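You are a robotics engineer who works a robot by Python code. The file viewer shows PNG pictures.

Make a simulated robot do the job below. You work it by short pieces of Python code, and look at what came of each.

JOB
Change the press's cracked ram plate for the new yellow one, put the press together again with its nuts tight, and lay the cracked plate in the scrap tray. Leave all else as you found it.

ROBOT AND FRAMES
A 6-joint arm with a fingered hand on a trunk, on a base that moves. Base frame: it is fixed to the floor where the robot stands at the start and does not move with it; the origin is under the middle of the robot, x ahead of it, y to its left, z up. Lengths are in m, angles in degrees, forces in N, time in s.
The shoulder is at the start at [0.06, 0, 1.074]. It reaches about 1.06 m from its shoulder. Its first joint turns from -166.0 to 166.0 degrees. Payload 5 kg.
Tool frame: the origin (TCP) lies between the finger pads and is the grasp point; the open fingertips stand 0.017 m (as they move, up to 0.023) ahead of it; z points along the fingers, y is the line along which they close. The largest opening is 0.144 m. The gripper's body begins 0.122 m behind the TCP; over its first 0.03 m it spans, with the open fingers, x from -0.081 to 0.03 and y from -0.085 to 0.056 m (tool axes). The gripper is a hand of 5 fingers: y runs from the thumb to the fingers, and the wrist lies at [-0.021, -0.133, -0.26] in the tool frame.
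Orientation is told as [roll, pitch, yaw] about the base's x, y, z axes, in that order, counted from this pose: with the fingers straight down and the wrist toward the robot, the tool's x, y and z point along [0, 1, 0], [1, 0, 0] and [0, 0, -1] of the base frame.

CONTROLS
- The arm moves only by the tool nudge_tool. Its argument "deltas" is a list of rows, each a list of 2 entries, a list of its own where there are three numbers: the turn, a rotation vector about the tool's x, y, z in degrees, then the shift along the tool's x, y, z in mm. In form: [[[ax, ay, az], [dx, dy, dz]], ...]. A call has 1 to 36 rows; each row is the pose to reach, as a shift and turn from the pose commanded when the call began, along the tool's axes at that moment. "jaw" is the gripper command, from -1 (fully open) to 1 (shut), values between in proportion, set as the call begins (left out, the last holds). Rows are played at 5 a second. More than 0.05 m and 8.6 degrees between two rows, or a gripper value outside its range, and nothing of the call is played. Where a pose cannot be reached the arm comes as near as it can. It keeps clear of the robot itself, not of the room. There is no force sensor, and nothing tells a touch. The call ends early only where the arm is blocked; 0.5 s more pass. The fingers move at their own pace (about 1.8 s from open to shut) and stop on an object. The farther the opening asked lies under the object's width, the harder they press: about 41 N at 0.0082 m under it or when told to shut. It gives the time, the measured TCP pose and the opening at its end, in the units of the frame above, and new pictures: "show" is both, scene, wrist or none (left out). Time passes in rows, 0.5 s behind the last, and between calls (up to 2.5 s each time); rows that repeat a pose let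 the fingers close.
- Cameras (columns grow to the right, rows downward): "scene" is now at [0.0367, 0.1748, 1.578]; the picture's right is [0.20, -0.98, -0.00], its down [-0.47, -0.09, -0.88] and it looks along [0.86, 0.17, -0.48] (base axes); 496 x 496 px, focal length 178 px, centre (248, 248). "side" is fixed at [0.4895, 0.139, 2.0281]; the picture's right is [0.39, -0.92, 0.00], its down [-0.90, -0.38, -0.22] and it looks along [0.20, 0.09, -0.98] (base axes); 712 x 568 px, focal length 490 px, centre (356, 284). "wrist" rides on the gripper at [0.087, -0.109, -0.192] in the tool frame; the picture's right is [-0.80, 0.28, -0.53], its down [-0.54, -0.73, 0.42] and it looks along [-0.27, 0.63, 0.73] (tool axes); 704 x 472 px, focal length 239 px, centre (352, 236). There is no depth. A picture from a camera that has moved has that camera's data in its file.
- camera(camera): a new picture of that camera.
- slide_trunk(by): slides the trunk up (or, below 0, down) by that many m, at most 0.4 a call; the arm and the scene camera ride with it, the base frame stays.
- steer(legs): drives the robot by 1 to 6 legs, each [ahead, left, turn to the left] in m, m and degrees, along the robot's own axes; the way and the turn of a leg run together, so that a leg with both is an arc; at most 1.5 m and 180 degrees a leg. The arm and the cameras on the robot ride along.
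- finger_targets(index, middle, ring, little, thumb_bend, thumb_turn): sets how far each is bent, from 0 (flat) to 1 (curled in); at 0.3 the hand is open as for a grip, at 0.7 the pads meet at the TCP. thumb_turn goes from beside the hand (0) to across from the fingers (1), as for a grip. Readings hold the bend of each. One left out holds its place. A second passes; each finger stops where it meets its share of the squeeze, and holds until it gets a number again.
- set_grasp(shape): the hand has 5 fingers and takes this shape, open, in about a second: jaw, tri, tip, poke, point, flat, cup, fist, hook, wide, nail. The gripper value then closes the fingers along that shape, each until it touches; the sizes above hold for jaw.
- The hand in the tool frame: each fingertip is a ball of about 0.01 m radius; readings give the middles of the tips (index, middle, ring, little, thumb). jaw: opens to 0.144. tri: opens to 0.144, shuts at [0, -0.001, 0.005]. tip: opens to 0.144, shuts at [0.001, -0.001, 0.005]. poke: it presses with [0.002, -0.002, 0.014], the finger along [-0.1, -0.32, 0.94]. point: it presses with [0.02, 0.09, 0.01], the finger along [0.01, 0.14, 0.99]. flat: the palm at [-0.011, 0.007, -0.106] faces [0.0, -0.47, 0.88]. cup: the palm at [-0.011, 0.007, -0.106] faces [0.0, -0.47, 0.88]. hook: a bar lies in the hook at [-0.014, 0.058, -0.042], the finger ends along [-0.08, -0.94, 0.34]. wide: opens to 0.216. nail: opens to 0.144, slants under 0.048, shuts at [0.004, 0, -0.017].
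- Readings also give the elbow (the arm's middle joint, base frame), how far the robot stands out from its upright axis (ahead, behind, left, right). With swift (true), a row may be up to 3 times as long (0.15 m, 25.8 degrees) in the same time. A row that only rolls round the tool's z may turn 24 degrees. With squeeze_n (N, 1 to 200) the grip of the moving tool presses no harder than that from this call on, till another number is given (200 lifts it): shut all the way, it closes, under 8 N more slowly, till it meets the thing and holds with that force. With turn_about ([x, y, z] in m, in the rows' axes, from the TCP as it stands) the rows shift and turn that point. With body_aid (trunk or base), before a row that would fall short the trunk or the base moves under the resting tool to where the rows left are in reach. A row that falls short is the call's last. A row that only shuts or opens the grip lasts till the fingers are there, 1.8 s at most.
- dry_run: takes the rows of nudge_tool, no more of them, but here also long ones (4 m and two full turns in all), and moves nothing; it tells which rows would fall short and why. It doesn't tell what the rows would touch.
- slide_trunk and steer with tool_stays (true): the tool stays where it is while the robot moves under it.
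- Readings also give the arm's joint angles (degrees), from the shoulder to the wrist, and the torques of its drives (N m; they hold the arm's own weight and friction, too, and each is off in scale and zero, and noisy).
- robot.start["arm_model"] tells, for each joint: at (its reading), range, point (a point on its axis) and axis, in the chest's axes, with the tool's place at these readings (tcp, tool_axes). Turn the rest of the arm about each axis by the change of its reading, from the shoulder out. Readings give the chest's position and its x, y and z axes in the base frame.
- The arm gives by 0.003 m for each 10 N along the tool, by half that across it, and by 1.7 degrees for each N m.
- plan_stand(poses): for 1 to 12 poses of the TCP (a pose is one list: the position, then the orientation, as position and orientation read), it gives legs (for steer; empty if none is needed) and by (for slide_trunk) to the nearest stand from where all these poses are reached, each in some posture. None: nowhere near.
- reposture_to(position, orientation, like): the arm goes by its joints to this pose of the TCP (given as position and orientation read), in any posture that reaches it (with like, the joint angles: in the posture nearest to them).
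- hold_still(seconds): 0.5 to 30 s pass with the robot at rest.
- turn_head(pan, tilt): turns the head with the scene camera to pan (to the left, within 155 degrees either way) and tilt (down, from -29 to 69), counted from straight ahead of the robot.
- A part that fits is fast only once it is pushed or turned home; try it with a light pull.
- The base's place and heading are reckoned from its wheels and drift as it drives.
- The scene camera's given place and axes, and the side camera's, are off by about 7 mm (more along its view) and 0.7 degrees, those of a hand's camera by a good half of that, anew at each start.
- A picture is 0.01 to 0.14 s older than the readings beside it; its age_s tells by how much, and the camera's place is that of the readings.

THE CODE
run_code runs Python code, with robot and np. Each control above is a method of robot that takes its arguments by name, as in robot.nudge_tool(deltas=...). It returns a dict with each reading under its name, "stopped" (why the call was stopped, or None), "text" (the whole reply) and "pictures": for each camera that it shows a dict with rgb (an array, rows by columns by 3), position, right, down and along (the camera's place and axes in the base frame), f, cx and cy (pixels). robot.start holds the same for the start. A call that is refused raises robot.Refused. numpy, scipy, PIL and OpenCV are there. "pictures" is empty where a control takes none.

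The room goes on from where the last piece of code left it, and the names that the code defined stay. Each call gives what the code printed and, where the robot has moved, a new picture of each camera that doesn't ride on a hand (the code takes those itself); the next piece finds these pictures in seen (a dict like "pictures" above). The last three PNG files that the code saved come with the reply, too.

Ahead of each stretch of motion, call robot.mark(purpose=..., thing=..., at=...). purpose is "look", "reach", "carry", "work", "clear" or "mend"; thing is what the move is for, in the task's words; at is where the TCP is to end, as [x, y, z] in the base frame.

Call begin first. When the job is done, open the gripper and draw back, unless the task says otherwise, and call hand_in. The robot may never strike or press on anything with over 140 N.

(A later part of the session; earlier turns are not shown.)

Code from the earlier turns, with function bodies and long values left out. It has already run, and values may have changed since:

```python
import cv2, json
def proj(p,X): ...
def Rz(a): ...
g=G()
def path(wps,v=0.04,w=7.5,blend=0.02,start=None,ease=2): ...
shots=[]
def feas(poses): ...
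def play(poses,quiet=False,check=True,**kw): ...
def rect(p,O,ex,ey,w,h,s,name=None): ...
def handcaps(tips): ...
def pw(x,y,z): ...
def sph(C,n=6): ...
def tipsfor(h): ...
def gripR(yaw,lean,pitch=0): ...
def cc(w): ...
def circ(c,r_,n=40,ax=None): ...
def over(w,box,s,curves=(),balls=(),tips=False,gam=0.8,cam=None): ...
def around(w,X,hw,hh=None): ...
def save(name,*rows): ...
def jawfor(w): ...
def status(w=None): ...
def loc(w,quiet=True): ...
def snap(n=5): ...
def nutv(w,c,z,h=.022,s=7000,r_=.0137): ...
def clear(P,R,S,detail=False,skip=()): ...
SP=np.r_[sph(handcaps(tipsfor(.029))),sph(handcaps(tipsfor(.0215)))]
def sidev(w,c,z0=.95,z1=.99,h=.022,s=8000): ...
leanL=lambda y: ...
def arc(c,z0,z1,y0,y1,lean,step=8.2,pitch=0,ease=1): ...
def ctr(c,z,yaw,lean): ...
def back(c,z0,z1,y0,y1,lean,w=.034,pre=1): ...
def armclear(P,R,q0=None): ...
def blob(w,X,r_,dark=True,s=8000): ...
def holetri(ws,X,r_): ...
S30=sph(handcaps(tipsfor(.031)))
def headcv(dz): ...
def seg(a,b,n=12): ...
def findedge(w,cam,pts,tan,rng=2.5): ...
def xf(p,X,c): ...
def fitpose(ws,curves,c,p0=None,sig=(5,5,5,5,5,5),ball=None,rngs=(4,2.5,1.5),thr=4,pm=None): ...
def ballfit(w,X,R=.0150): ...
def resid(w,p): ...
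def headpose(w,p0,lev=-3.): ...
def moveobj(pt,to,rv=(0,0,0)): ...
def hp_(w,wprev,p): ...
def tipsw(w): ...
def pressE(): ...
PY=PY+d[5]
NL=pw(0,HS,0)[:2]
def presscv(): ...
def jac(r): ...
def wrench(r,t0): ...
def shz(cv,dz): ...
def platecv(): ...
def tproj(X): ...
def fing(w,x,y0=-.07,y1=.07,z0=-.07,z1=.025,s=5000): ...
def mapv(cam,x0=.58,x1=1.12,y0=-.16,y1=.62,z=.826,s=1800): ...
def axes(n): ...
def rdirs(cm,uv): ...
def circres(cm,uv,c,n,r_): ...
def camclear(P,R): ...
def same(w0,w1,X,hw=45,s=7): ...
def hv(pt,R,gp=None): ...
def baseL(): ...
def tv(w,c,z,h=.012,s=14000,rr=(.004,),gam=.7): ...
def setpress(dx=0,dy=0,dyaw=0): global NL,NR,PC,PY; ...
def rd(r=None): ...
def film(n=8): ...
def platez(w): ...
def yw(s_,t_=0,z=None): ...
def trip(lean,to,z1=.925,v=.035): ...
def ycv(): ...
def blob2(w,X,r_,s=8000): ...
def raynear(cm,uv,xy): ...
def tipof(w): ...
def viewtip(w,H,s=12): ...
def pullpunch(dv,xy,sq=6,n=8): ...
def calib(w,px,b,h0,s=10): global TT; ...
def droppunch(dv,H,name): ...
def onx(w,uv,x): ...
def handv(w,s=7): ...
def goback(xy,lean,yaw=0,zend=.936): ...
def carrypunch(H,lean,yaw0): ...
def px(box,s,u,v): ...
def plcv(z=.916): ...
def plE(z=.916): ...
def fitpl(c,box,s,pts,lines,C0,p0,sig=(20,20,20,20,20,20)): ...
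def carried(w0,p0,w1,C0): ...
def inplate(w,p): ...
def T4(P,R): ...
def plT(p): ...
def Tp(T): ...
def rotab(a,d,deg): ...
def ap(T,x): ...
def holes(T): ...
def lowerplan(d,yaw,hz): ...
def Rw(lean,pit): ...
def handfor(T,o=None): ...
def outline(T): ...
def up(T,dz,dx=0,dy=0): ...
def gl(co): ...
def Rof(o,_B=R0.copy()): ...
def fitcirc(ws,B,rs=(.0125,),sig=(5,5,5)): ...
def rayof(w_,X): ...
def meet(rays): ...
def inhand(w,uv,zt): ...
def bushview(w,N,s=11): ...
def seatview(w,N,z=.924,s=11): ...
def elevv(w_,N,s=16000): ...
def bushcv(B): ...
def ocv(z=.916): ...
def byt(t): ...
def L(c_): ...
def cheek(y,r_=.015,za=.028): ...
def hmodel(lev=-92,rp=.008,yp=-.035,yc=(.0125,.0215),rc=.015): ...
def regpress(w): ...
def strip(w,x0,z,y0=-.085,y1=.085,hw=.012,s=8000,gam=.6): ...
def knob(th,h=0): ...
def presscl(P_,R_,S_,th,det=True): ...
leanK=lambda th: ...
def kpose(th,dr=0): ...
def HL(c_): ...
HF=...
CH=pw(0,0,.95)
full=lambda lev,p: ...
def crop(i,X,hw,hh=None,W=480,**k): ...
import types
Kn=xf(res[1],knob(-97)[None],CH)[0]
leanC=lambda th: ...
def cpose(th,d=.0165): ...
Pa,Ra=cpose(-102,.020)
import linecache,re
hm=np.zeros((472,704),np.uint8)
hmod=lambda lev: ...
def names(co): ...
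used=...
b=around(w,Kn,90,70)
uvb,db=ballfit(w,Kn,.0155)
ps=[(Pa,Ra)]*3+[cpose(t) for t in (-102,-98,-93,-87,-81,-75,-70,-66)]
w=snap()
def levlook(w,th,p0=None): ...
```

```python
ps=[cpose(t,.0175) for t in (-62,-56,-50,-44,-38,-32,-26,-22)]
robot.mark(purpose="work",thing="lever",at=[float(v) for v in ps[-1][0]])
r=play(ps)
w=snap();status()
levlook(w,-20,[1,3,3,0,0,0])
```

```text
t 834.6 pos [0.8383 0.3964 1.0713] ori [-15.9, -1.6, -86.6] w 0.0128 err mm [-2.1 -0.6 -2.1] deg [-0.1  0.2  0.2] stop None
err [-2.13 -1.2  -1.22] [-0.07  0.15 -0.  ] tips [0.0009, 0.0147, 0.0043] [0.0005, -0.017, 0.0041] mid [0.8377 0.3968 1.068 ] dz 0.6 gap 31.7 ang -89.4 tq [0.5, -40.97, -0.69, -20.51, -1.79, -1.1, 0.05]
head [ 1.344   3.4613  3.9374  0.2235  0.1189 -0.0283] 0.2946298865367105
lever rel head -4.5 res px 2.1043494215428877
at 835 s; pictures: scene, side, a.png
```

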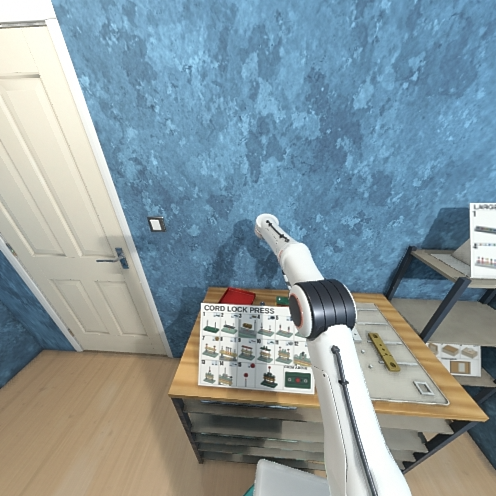

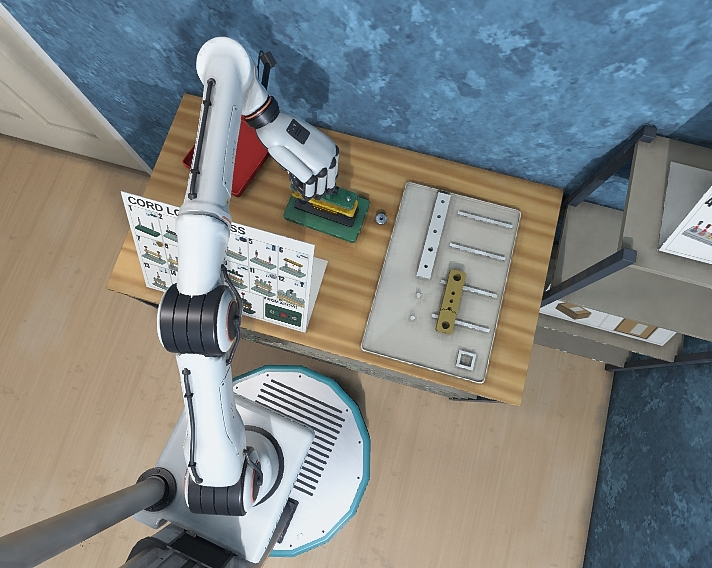

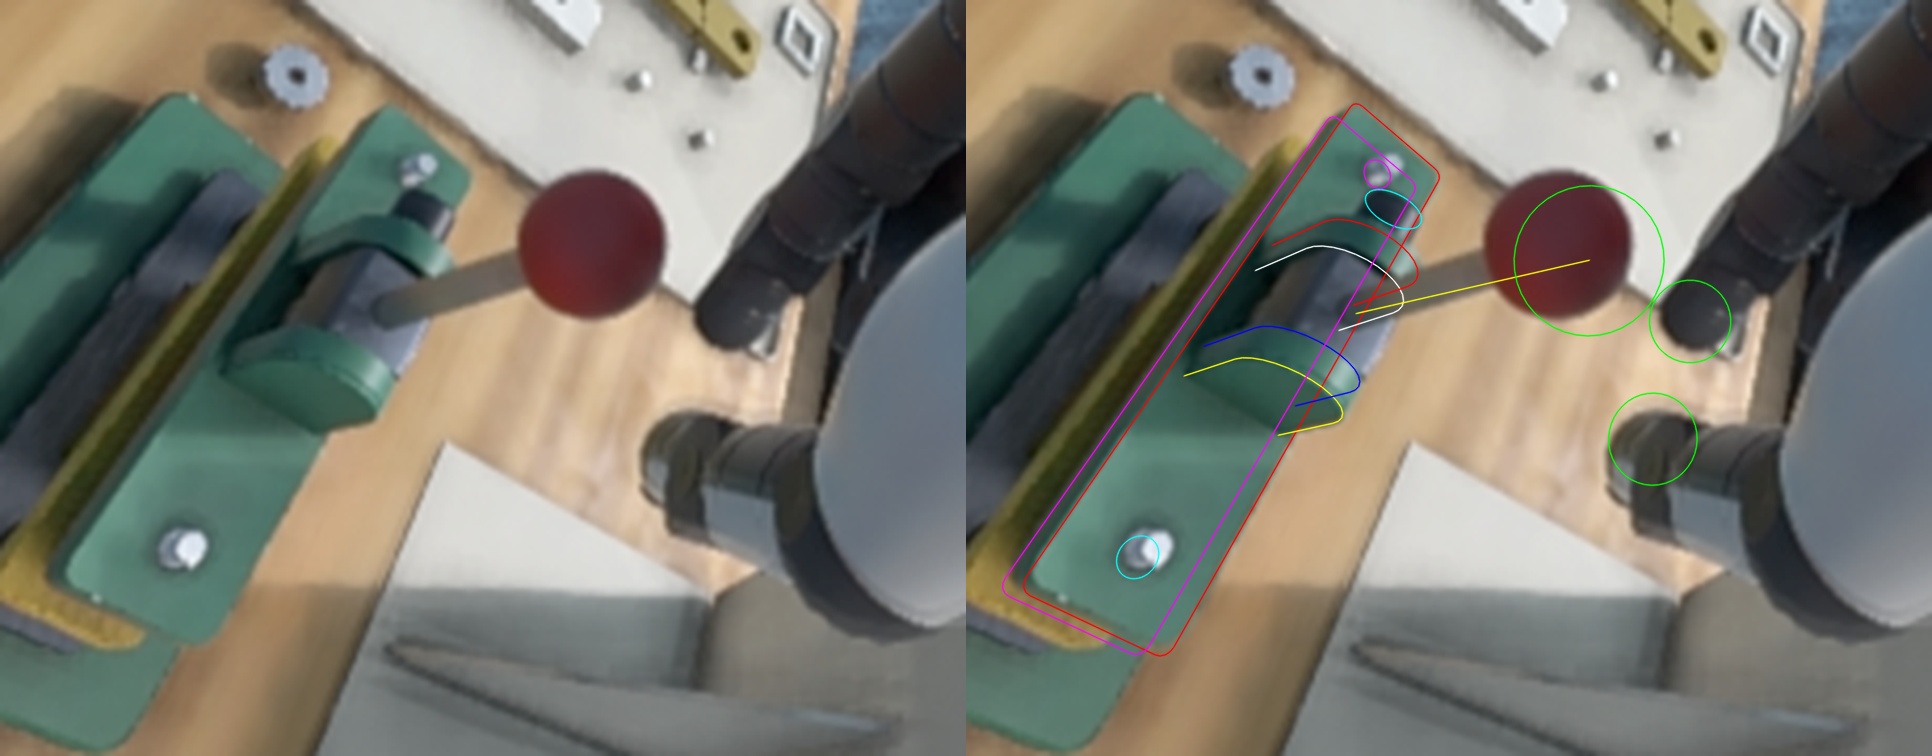

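```python
nL=np.array([.961,.548]);nR=np.array([.920,.258])
def vis(Xp,lo=0,m=25):
    out=[]
    for i,s_ in enumerate(shots):
        if i<lo or 'pose' not in s_: continue
        c=cc(s_);d=Xp-c['position'];u,v=proj(c,Xp)
        if d@c['along']>0 and m<u<704-m and m<v<472-m and hm[int(v),int(u)]==0: out.append((i,round(float(np.linalg.norm(d)),2)))
    return out
vl=vis(np.r_[nL,.838],180);vr=vis(np.r_[nR,.838],180);print(vl);print(vr)
il=[i for i,d in vl][-12:];ir=[i for i,d in vr][-6:]
ims=[nutv(shots[i],nL,.838) for i in il];ims2=[nutv(shots[i],nR,.838) for i in ir]
save('a.png',ims[:6],ims[6:] or ims[:1],ims2);print(il,ir)
```

```text
[(181, 0.36), (182, 0.31), (183, 0.32), (184, 0.31), (185, 0.31), (186, 0.3), (187, 0.31), (188, 0.32), (189, 0.36), (190, 0.36), (191, 0.35), (192, 0.34), (193, 0.4), (194, 0.4), (195, 0.43), (203, 0.38), (204, 0.32), (205, 0.32), (206, 0.32), (207, 0.46), (208, 0.44), (209, 0.46), (210, 0.41), (211, 0.38), (212, 0.37), (213, 0.38), (214, 0.46), (215, 0.45), (216, 0.45), (217, 0.43), (218, 0.4), (219, 0.41), (223, 0.38), (224, 0.36), (225, 0.35), (226, 0.36), (227, 0.36), (232, 0.37), (233, 0.37), (234, 0.36), (235, 0.34), (236, 0.39), (237, 0.29), (238, 0.26), (240, 0.41), (243, 0.39)]
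[(211, 0.45), (212, 0.44), (213, 0.44), (228, 0.29), (231, 0.28), (232, 0.45), (233, 0.45), (234, 0.44), (235, 0.43), (236, 0.46), (237, 0.38), (238, 0.36), (239, 0.4), (240, 0.49), (241, 0.37), (242, 0.41), (243, 0.47)]
[225, 226, 227, 232, 233, 234, 235, 236, 237, 238, 240, 243] [238, 239, 240, 241, 242, 243]
at 835 s; pictures: a.png
```

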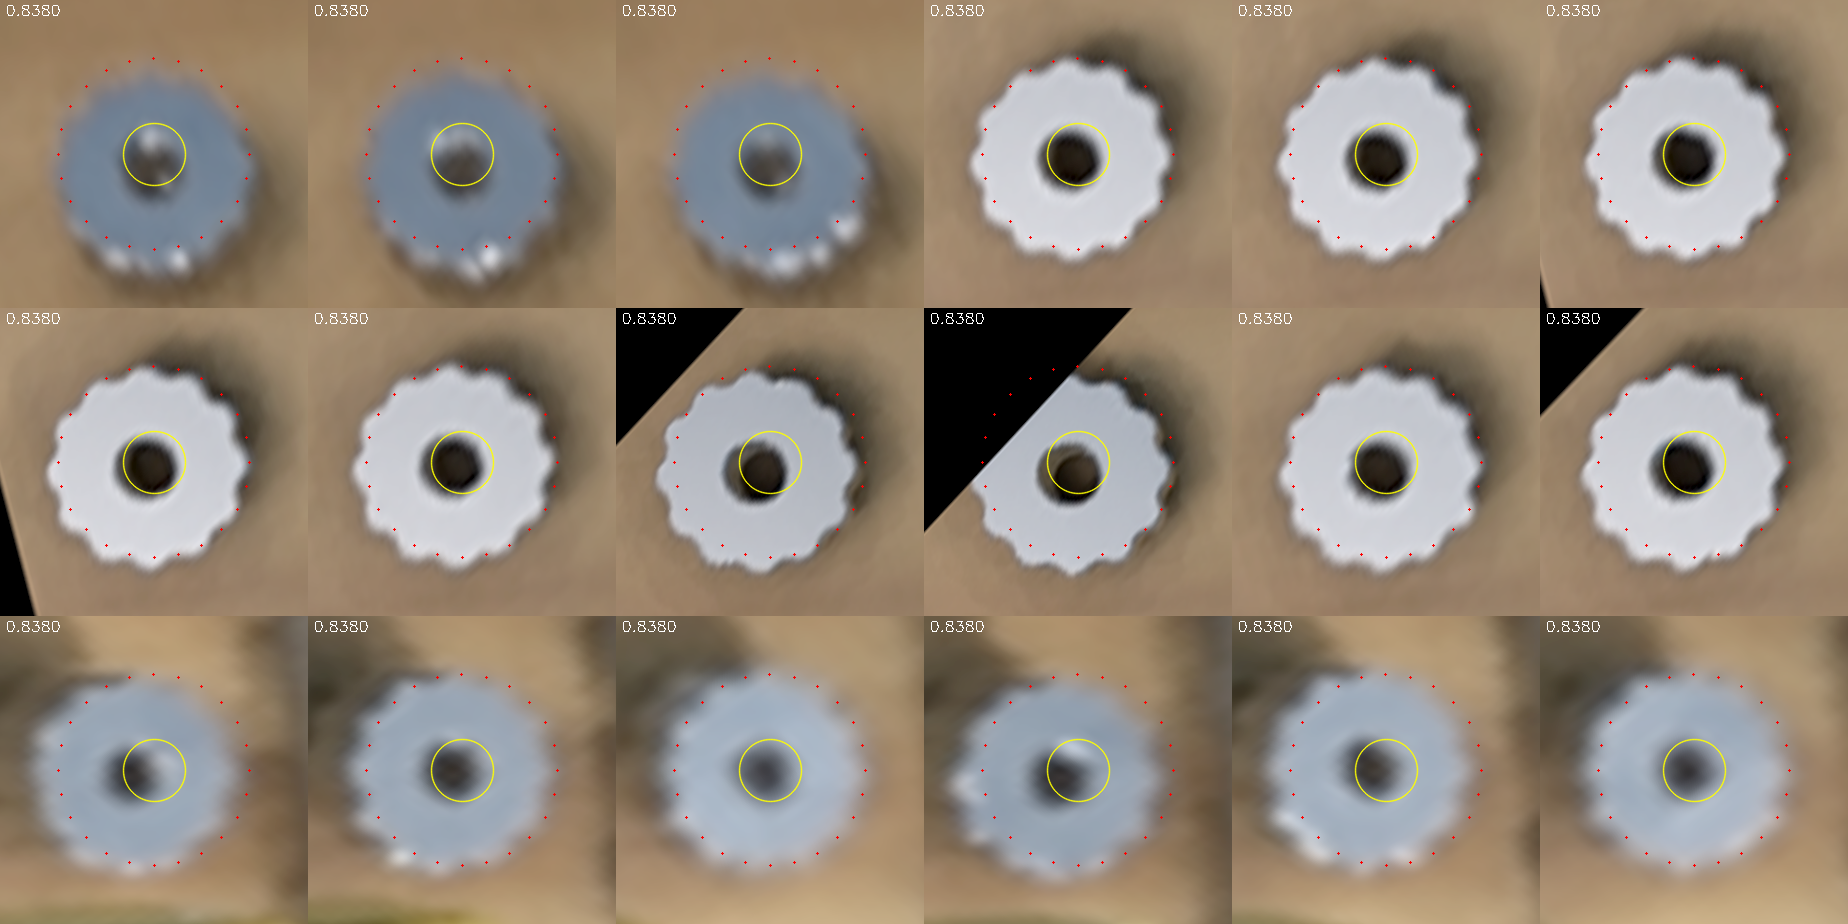

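```python
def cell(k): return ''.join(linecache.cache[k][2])
keys=sorted([k for k in linecache.cache if re.fullmatch(r'code\d+',k)],key=lambda s:int(s[4:]))
sel=[k for k in keys if 'robot.mark' in cell(k) and re.search(r'thing="[^"]*nut',cell(k))]
print(sel)
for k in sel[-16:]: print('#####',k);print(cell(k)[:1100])
```

```text
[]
at 835 s; pictures: none, as the robot has not moved
```

```python
print(g.gone);g.gone=type(g.gone)()
nL=np.array([.960,.549]);L2=-21
S18=sph(handcaps(tipsfor(.017)))
ps=path([(np.array([.838,.415,1.125]),gripR(-82,-16)),ctr((.905,.515),1.10,-45,L2),ctr(nL,.98,-15,L2),ctr(nL,.875,-12,L2)],v=.04,blend=.035)
q=g.r['joint angles']
for P_,R_ in ps:
    a=armclear(P_,R_,q);q=a[1];print(np.round(P_,3),clear(P_,R_,S30,True,('table',))[:2],a[0],camclear(P_,R_),np.round(q))
print(feas(ps+[ctr(nL,.837,-12,L2)])[0],armclear(*ctr(nL,.837,-12,L2))[0],clear(*ctr(nL,.837,-12,L2),S30,True,('table',)))
```

```text
{'pin', 'cheek', 'rod', 'ball'}
[0.84  0.401 1.086] (0.0249, 'ball') 0.205 0.309 [-21.  40.   0.  52. -91. 142.  39.]
[0.84  0.411 1.108] (0.0247, 'ball') 0.219 0.316 [-22.  39.   0.  50. -92. 144.  34.]
[0.847 0.428 1.122] (0.0228, 'ball') 0.225 0.321 [-24.  40.   0.  47. -93. 143.  28.]
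[0.86  0.448 1.118] (0.0179, 'ball') 0.218 0.317 [-26.  42.   0.  44. -92. 139.  26.]
[0.874 0.468 1.114] (0.0287, 'ball') 0.21 0.313 [-27.  45.   0.  41. -90. 134.  23.]
[0.888 0.488 1.11 ] (0.0492, 'ball') 0.201 0.307 [-29.  47.   0.  38. -88. 130.  20.]
[0.901 0.507 1.104] (0.0725, 'ball') 0.192 0.298 [-30.  49.   0.  35. -86. 125.  17.]
[0.915 0.521 1.085] (0.0891, 'ball') 0.185 0.281 [-31.  48.   0.  39. -80. 115.  20.]
[0.929 0.53  1.056] (0.0858, 'ball') 0.173 0.258 [-31.  46.   0.  47. -74. 102.  24.]
[0.942 0.538 1.026] (0.0903, 'ball') 0.156 0.237 [-31.  45.   0.  52. -69.  91.  27.]
[0.955 0.546 0.995] (0.0838, 'wall') 0.136 0.219 [-31.  45.   0.  57. -66.  81.  28.]
[0.961 0.55  0.959] (0.0783, 'wall') 0.111 0.207 [-30.  46.   0.  61. -64.  73.  31.]
[0.961 0.55  0.92 ] (0.0783, 'wall') 0.083 0.204 [-30.  47.   0.  64. -64.  68.  36.]
[0.961 0.55  0.893] (0.0785, 'wall') 0.065 0.205 [-30.  48.   0.  66. -65.  65.  39.]
[0.961 0.55  0.88 ] (0.0786, 'wall') 0.056 0.208 [-30.  49.   0.  67. -65.  63.  40.]
True 0.03 (0.0786, 'wall', 0)
at 835 s; pictures: scene, side
```

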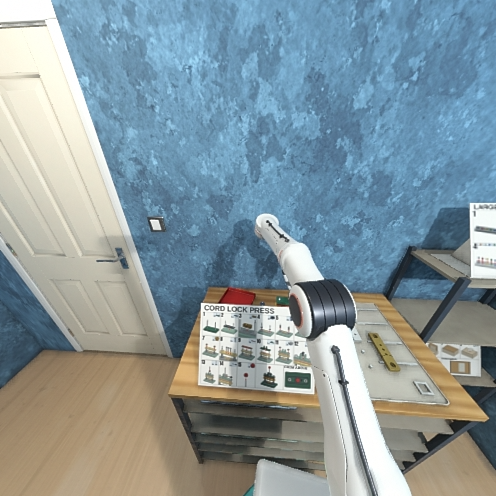

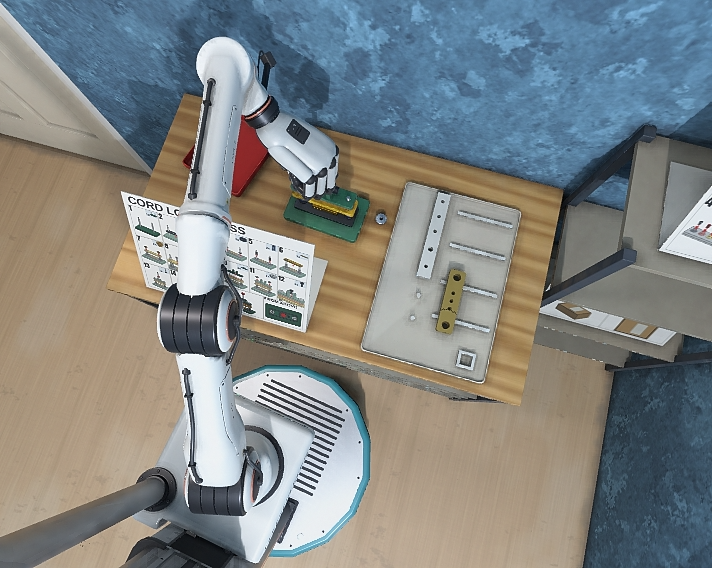

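```python
ps=path([(np.array([.834,.42,1.13]),gripR(-82,-16)),ctr((.90,.52),1.105,-45,L2),ctr(nL,.98,-15,L2),ctr(nL,.868,-12,L2)],v=.04,blend=.035)
print(min(clear(P_,R_,S30,True,('table',)) for P_,R_ in ps))
robot.mark(purpose="reach",thing="left nut",at=[.96,.549,.84])
r=play(ps,jaw=jawfor(.038))
w=snap();status()
b=around(w,np.r_[nL,.85],70,60)
b2=around(w,pw(0,.05,.955),70,60)
save('a.png',[over(w,b,6,[circ([*nL,.838],.0137)],tips=True),nutv(w,nL,.838)],[over(w,b2,6,hmod(0)+[circ([*NL,.966],.004)]),over(shots[69],around(shots[69],pw(0,.05,.955),70,60),6)])
```

```text
(0.0254, 'ball', 2)
t 838.7 pos [0.9593 0.5493 0.8705] ori [-21.2, 0.1, -9.0] w 0.0396 err mm [-1.4 -0.9 -2.3] deg [-0.2  0.1 -0.2] stop None
err [-1.73 -0.5  -2.67] [-0.25  0.1  -0.32] tips [0.0002, 0.0286, 0.0052] [0.0012, -0.03, 0.0043] mid [0.9581 0.5488 0.8655] dz -0.5 gap 58.6 ang -13.5 tq [1.15, -45.79, -0.05, -23.89, -1.69, -0.89, 0.1]
at 839 s; pictures: scene, side, a.png
```

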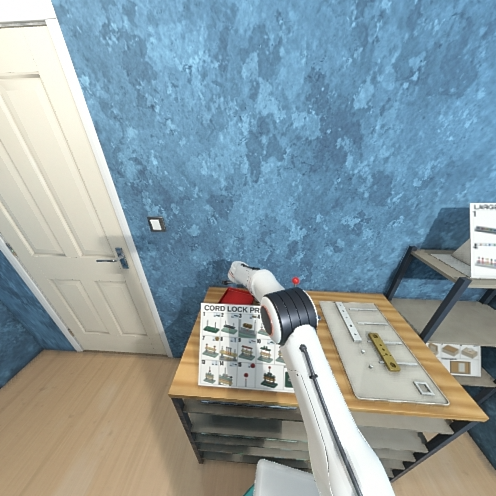

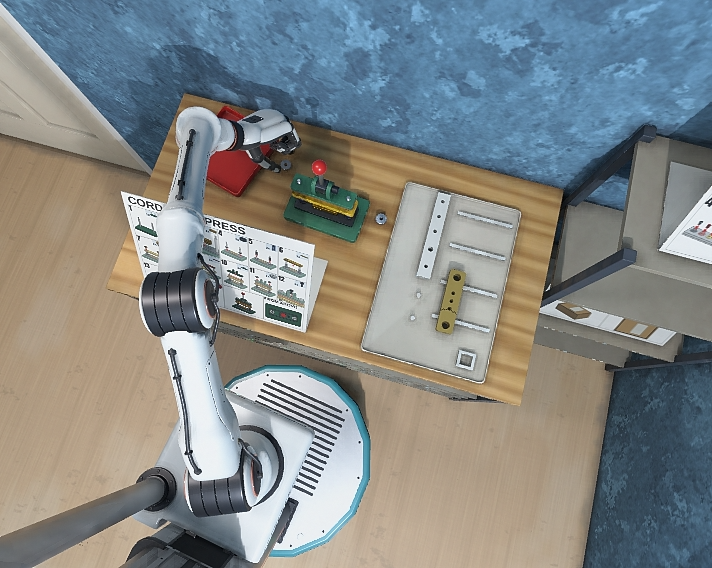

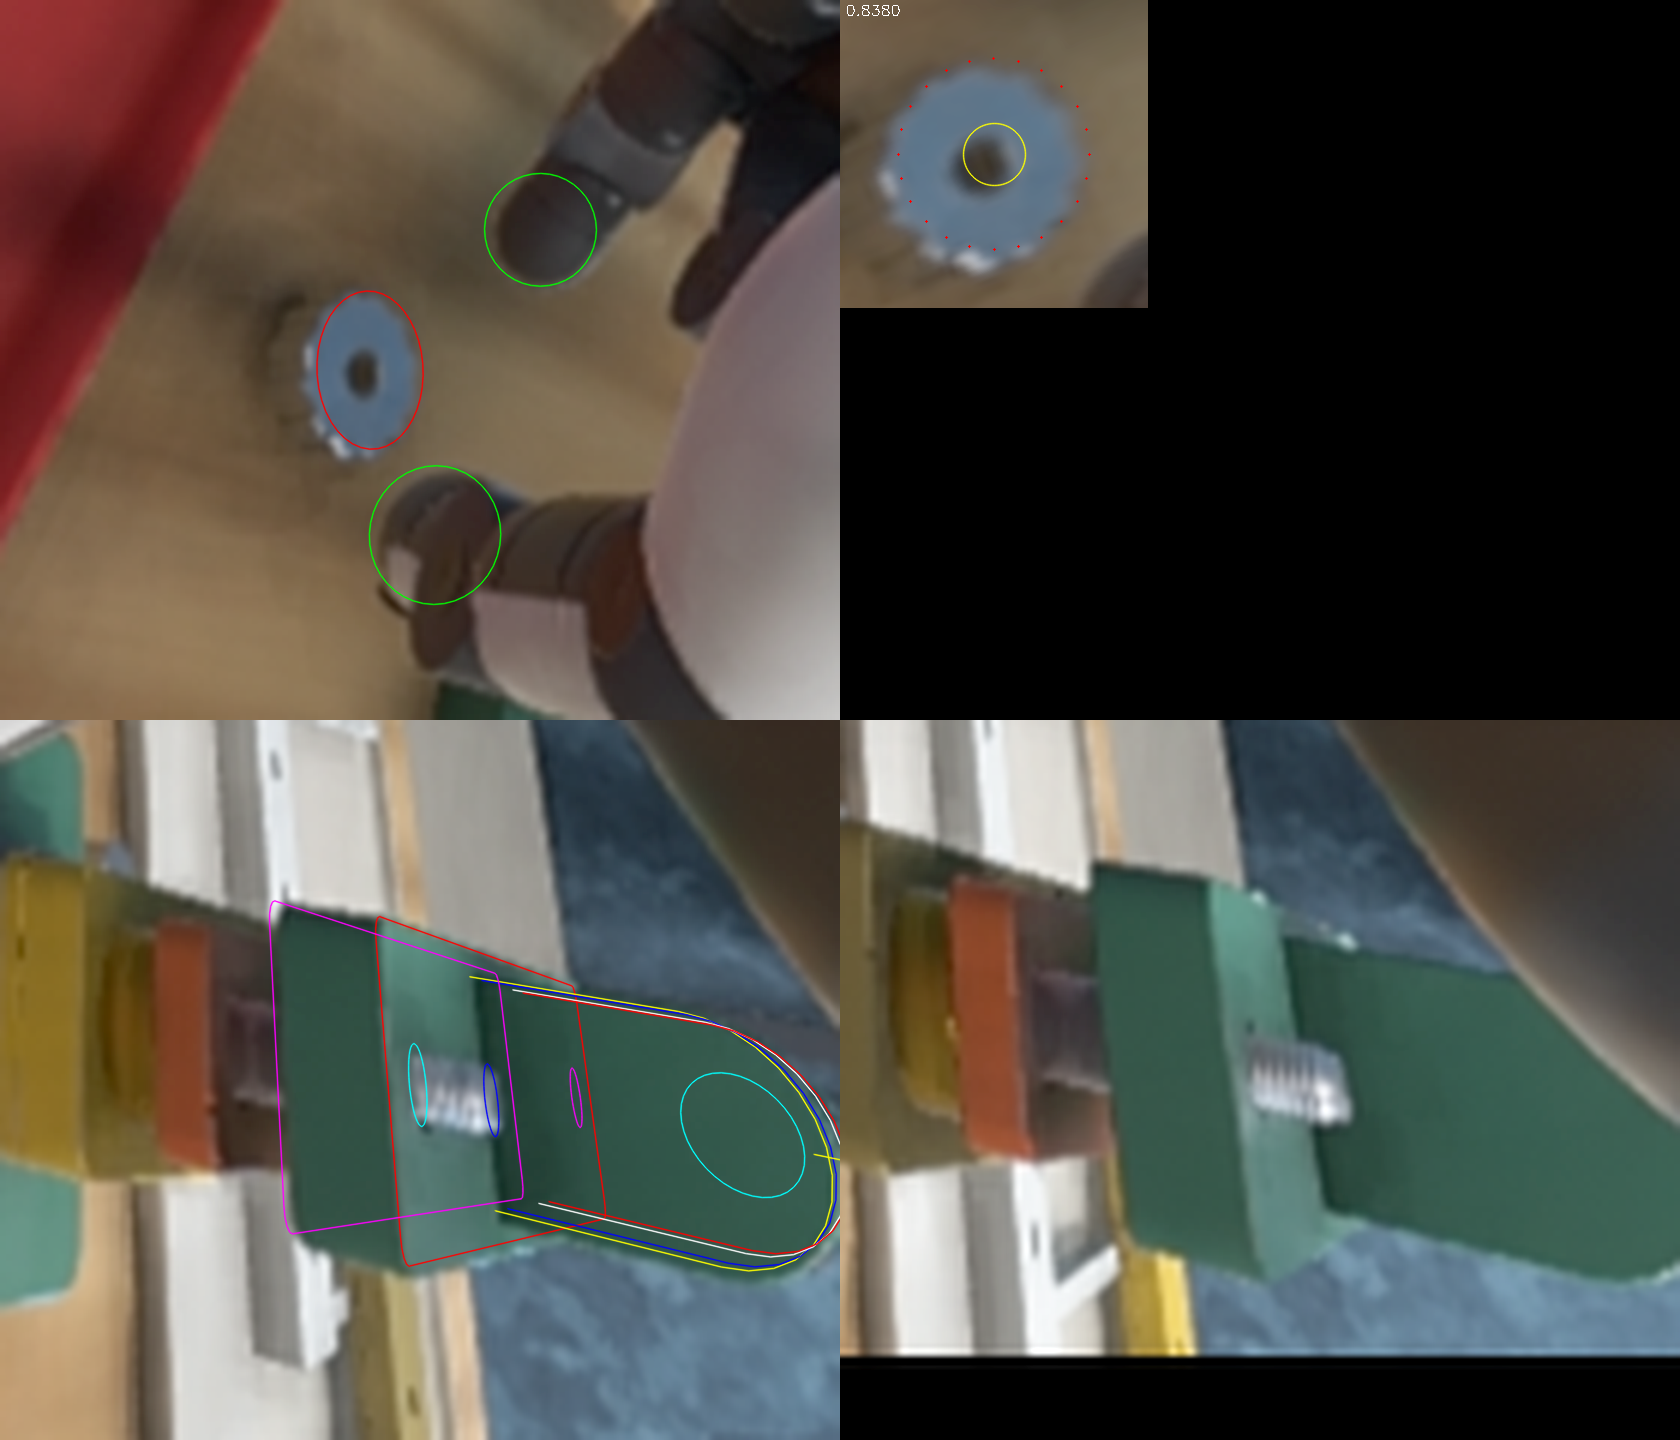

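```python
def elevy(w,c,y,z0=.895,z1=.975,h=.03,s=9000,yaw=None):
    cm=cc(w);A_=Rz(PY if yaw is None else yaw);ex=-A_[:,0];O=np.r_[c,z1]+A_[:,1]*y-ex*h
    im=rect(cm,O,ex,np.array([0,0,-1.]),2*h,z1-z0,s);im=((im/255.)**.6*255).astype(np.uint8).copy()
    for z in np.arange(np.ceil(z0*200),z1*200+.1)/200:
        v=int((z1-z)*s);im[max(v,0):v+1,::8]=(255,0,0);cv2.putText(im,'%.3f'%z,(0,v-2),0,.35,(255,255,0))
    return im
NL0=np.array([.89,.3991])+Rz(4.25)[:2,1]*.062
save('a.png',[elevy(w,NL,0,.945,.975,.02,11000),elevy(shots[69],NL0,0,.945,.975,.02,11000,4.25),elevy(shots[70],NL0,0,.945,.975,.02,11000,4.25)],[elevy(w,NL,.016),elevy(shots[69],NL0,.016,yaw=4.25),elevy(shots[70],NL0,.016,yaw=4.25)])
```

```text
at 839 s; pictures: a.png
```

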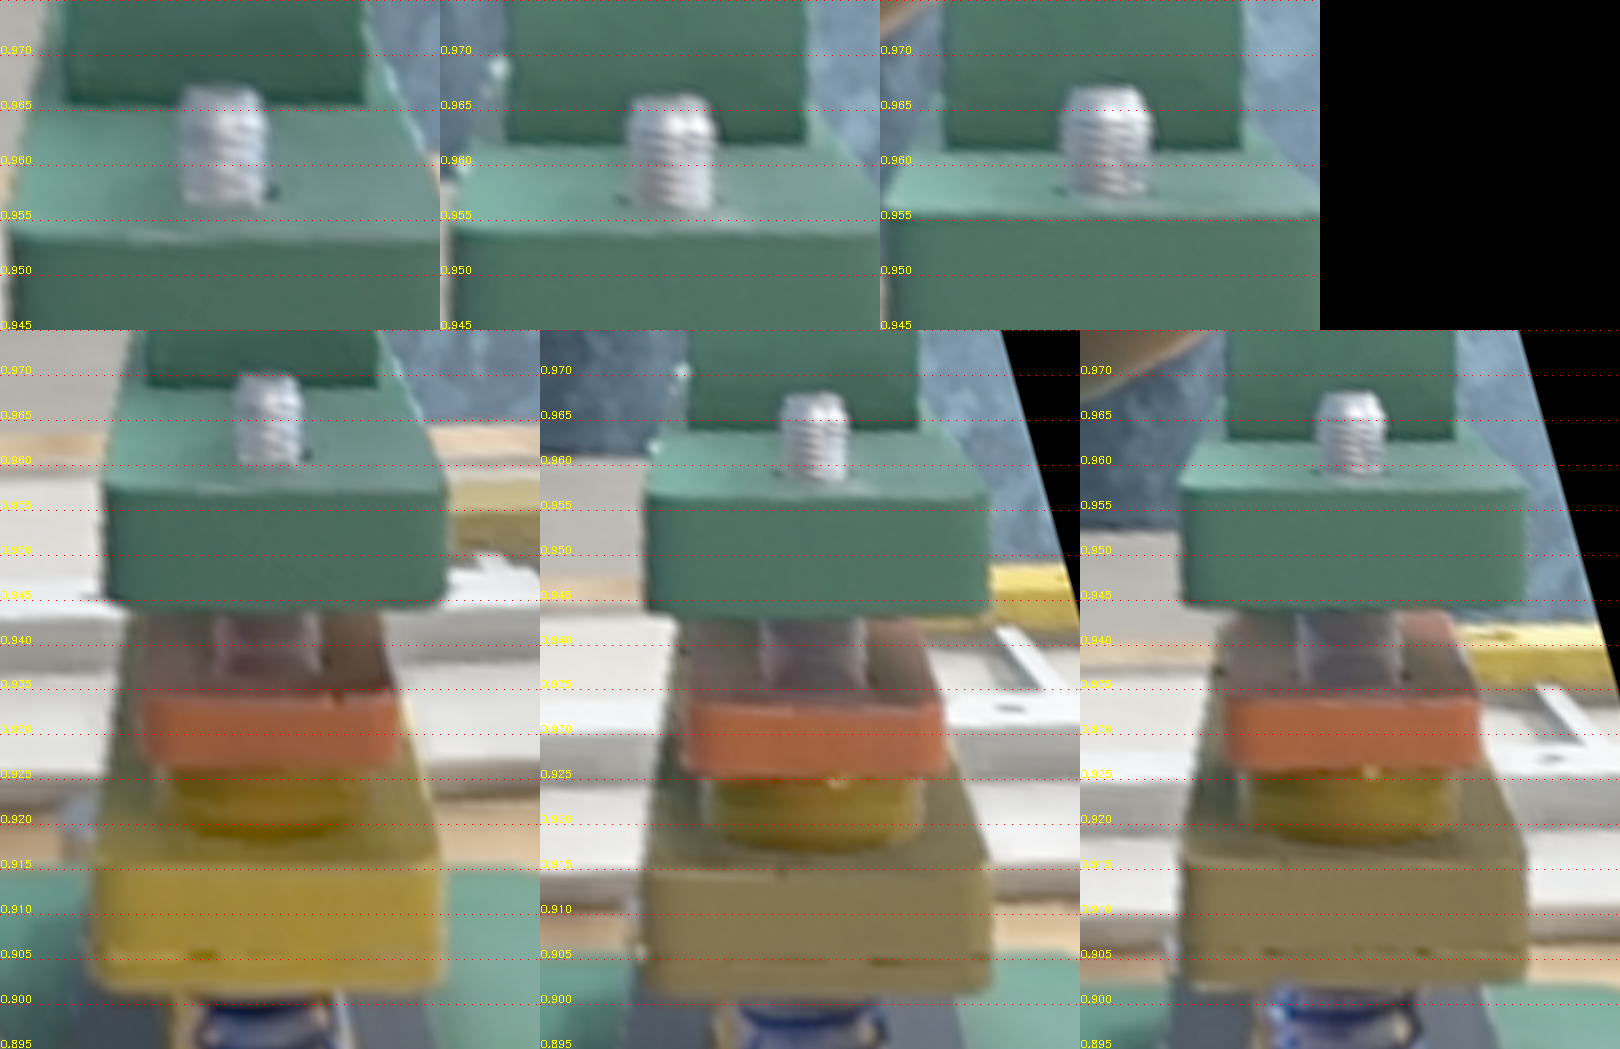

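```python
cL=np.array([.9607,.5502])
robot.mark(purpose="reach",thing="left nut",at=[.9607,.5502,.841])
r=play(path([ctr(cL,.8368,-12,L2)],v=.014),quiet=True)
w=snap();status()
save('a.png',[over(w,around(w,np.r_[nL,.838],50),7,[circ([.9588,.550,.838],.0137)],tips=True),nutv(w,tipsw(w).mean(0)[:2],.838,s=12000)])
```

```text
err [-1.82 -0.39 -3.02] [-0.18 -0.01 -0.31] tips [0.0002, 0.0286, 0.0052] [0.0012, -0.03, 0.0043] mid [0.9587 0.5501 0.8339] dz -0.4 gap 58.6 ang -13.5 tq [0.48, -46.31, -0.36, -22.46, -1.53, -0.75, 0.06]
at 840 s; pictures: scene, side, a.png
```

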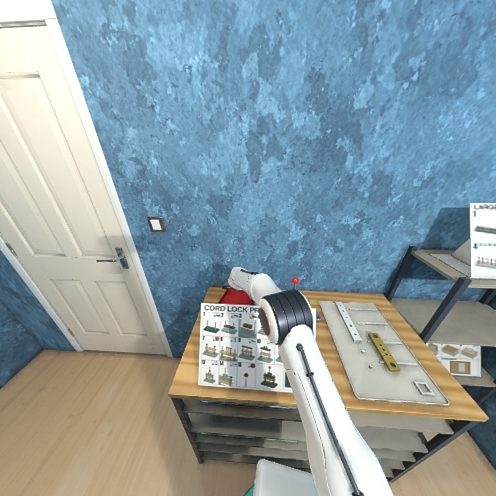

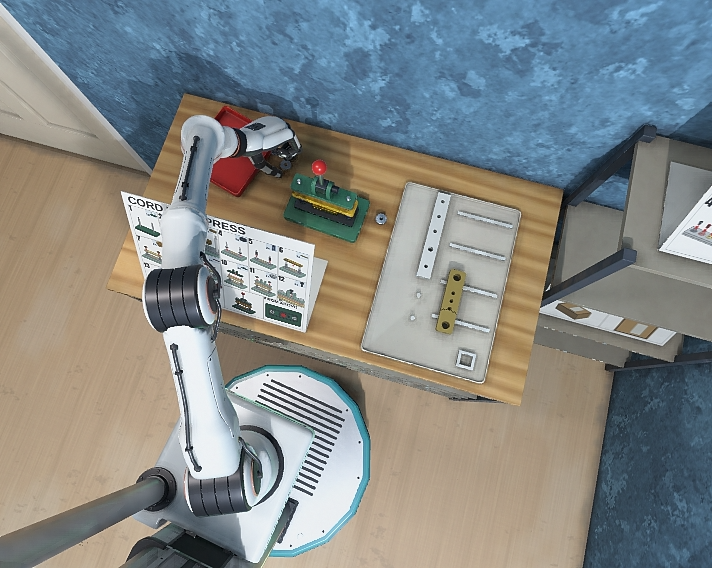

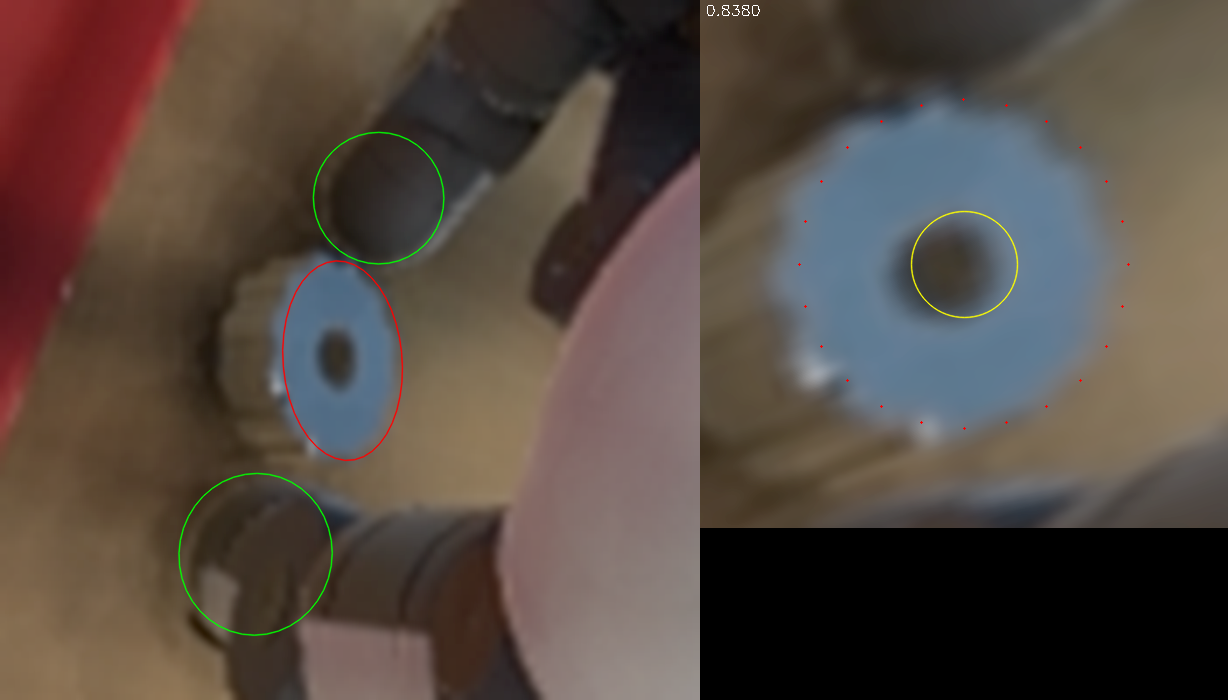

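```python
p0=ctr(cL+[0,.0003],.8366,-12,L2)
r=play([p0]*5,jaw=1,squeeze_n=12,quiet=True);wa=snap();status()
robot.mark(purpose="carry",thing="left nut",at=[float(NL[0]),float(NL[1]),.99])
r=play(path([ctr(cL,.865,-12,L2)],v=.014),quiet=True)
w=snap();status()
def nutin(w,dz=.004,h=.022,s=11000):
    t=tipsw(w).mean(0);return nutv(w,t[:2],t[2]+dz,h,s)
save('a.png',[over(x_,around(x_,tipsw(x_).mean(0),45),6,tips=True) for x_ in (wa,w)],[nutin(wa),nutin(w)])
```

```text
err [-2.01  0.59 -3.  ] [-0.07 -0.01 -0.25] tips [0.0008, 0.022, 0.0044] [-0.0002, -0.0212, 0.0037] mid [0.9596 0.5511 0.8346] dz -1.0 gap 43.2 ang -11.3 tq [0.34, -45.98, -0.62, -22.72, -1.63, -0.7, -0.01]
err [-0.89 -0.26 -3.13] [-0.07 -0.02 -0.31] tips [0.0008, 0.022, 0.0044] [-0.0002, -0.0212, 0.0037] mid [0.9607 0.5499 0.8628] dz -1.0 gap 43.2 ang -11.4 tq [0.91, -45.02, -0.64, -23.97, -1.72, -0.64, 0.0]
at 844 s; pictures: scene, side, a.png
```

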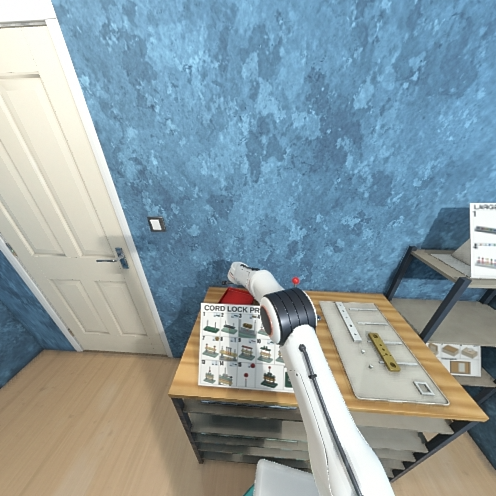

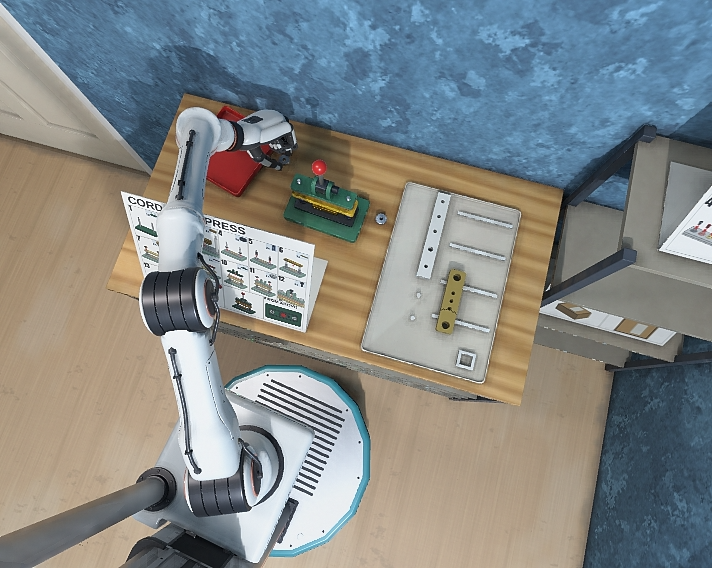

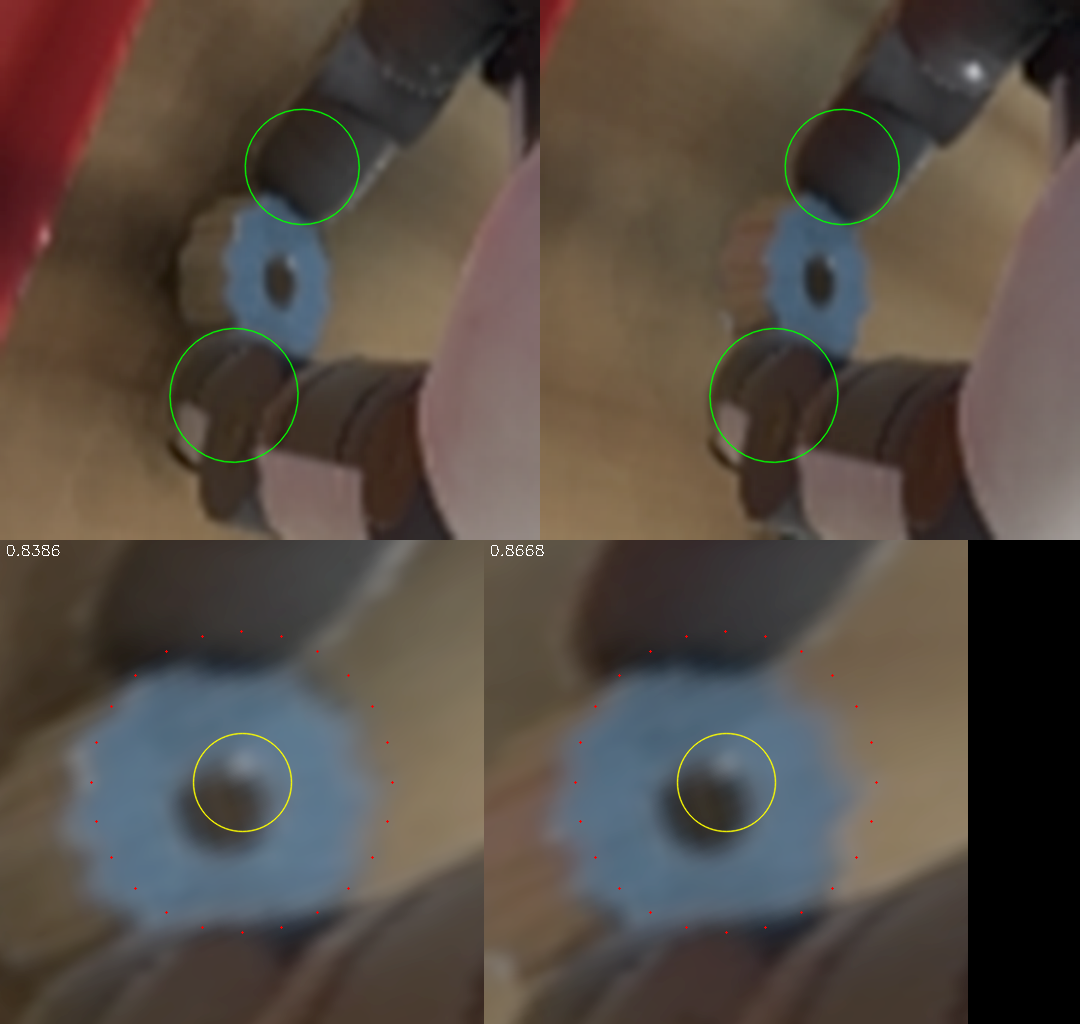

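```python
cS=NL+np.array([.0012,.0003])
ps=path([ctr(cL,.95,-8,L2),ctr(NL+[.035,.05],1.0,18,L2),ctr(cS,.996,40,L2),ctr(cS,.9905,40,L2)],v=.035,blend=.012)
q=g.r['joint angles']
for P_,R_ in ps:
    a=armclear(P_,R_,q);q=a[1];print(np.round(P_,3),clear(P_,R_,SP,True,('table',))[:2],a[0],camclear(P_,R_),np.round(q))
print(feas(ps+arc(cS,.975,.975,40,-52,leanL))[0])
```

```text
[0.961 0.551 0.881] (0.0788, 'wall') 0.057 0.206 [-30.  49.   0.  67. -65.  63.  40.]
[0.961 0.551 0.905] (0.0791, 'wall') 0.073 0.198 [-30.  47.   0.  67. -64.  63.  37.]
[0.961 0.551 0.94 ] (0.0796, 'wall') 0.097 0.19 [-30.  44.   0.  67. -63.  65.  32.]
[0.954 0.545 0.963] (0.0892, 'wall') 0.113 0.169 [-29.  39.   0.  72. -60.  60.  29.]
[0.942 0.533 0.977] (0.0908, 'cheek') 0.118 0.138 [-28.  33.   0.  80. -57.  52.  25.]
[0.929 0.521 0.992] (0.0768, 'ball') 0.122 0.113 [-26.  27.   0.  86. -52.  44.  19.]
[0.917 0.509 1.004] (0.0623, 'ball') 0.125 0.095 [-24.  22.   0.  92. -44.  37.   9.]
[0.905 0.492 1.003] (0.0459, 'ball') 0.119 0.077 [-21.  18.   0.  97. -33.  30.  -5.]
[0.893 0.475 1.002] (0.0266, 'cheek') 0.114 0.065 [-17.  15.   0. 102. -16.  25. -26.]
[0.886 0.464 1.   ] (0.0144, 'cheek') 0.111 0.061 [-15.  13.   0. 104.  -2.  24. -43.]
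[0.884 0.461 0.995] (0.0111, 'cheek') 0.106 0.056 [-14.  13.   0. 105.   2.  23. -49.]
True
at 844 s; pictures: scene, side
```

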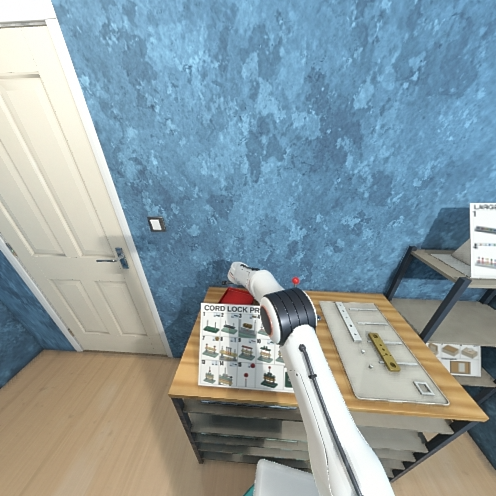

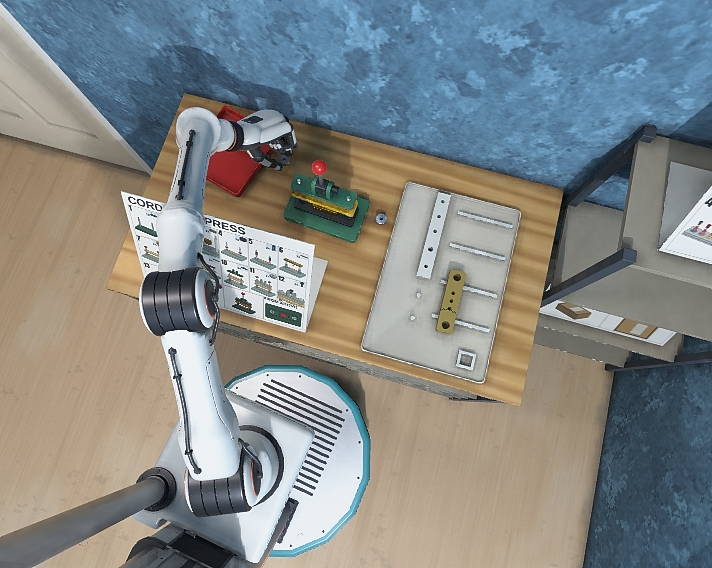

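```python
r=play(ps)
w=snap();status()
t=tipsw(w).mean(0)
cvs=[circ([*NL,.966],.004),circ([*NL,.957],.004),circ(t+[0,0,.0024],.0137),circ(t+[0,0,-.0126],.0137)]+hmod(0)[:1]
b=around(w,np.r_[NL,.975],50)
save('a.png',[over(w,b,9),over(w,b,9,cvs)],[nutin(w,.0024),sidev(w,NL,.95,1.0,.022,10000)])
```

```text
t 847.0 pos [0.8806 0.4618 0.9917] ori [-21.0, 0.3, 43.1] w 0.0255 err mm [-3.   1.1 -3.6] deg [-0.2  0.2 -0.1] stop None
err [-1.93  1.27 -3.44] [-0.14  0.19 -0.19] tips [0.0012, 0.0229, 0.0045] [0.001, -0.021, 0.0044] mid [0.8827 0.4622 0.9874] dz -0.3 gap 43.9 ang 40.0 tq [0.04, -32.0, -0.62, -24.78, 0.35, -2.17, 0.16]
at 847 s; pictures: scene, side, a.png
```

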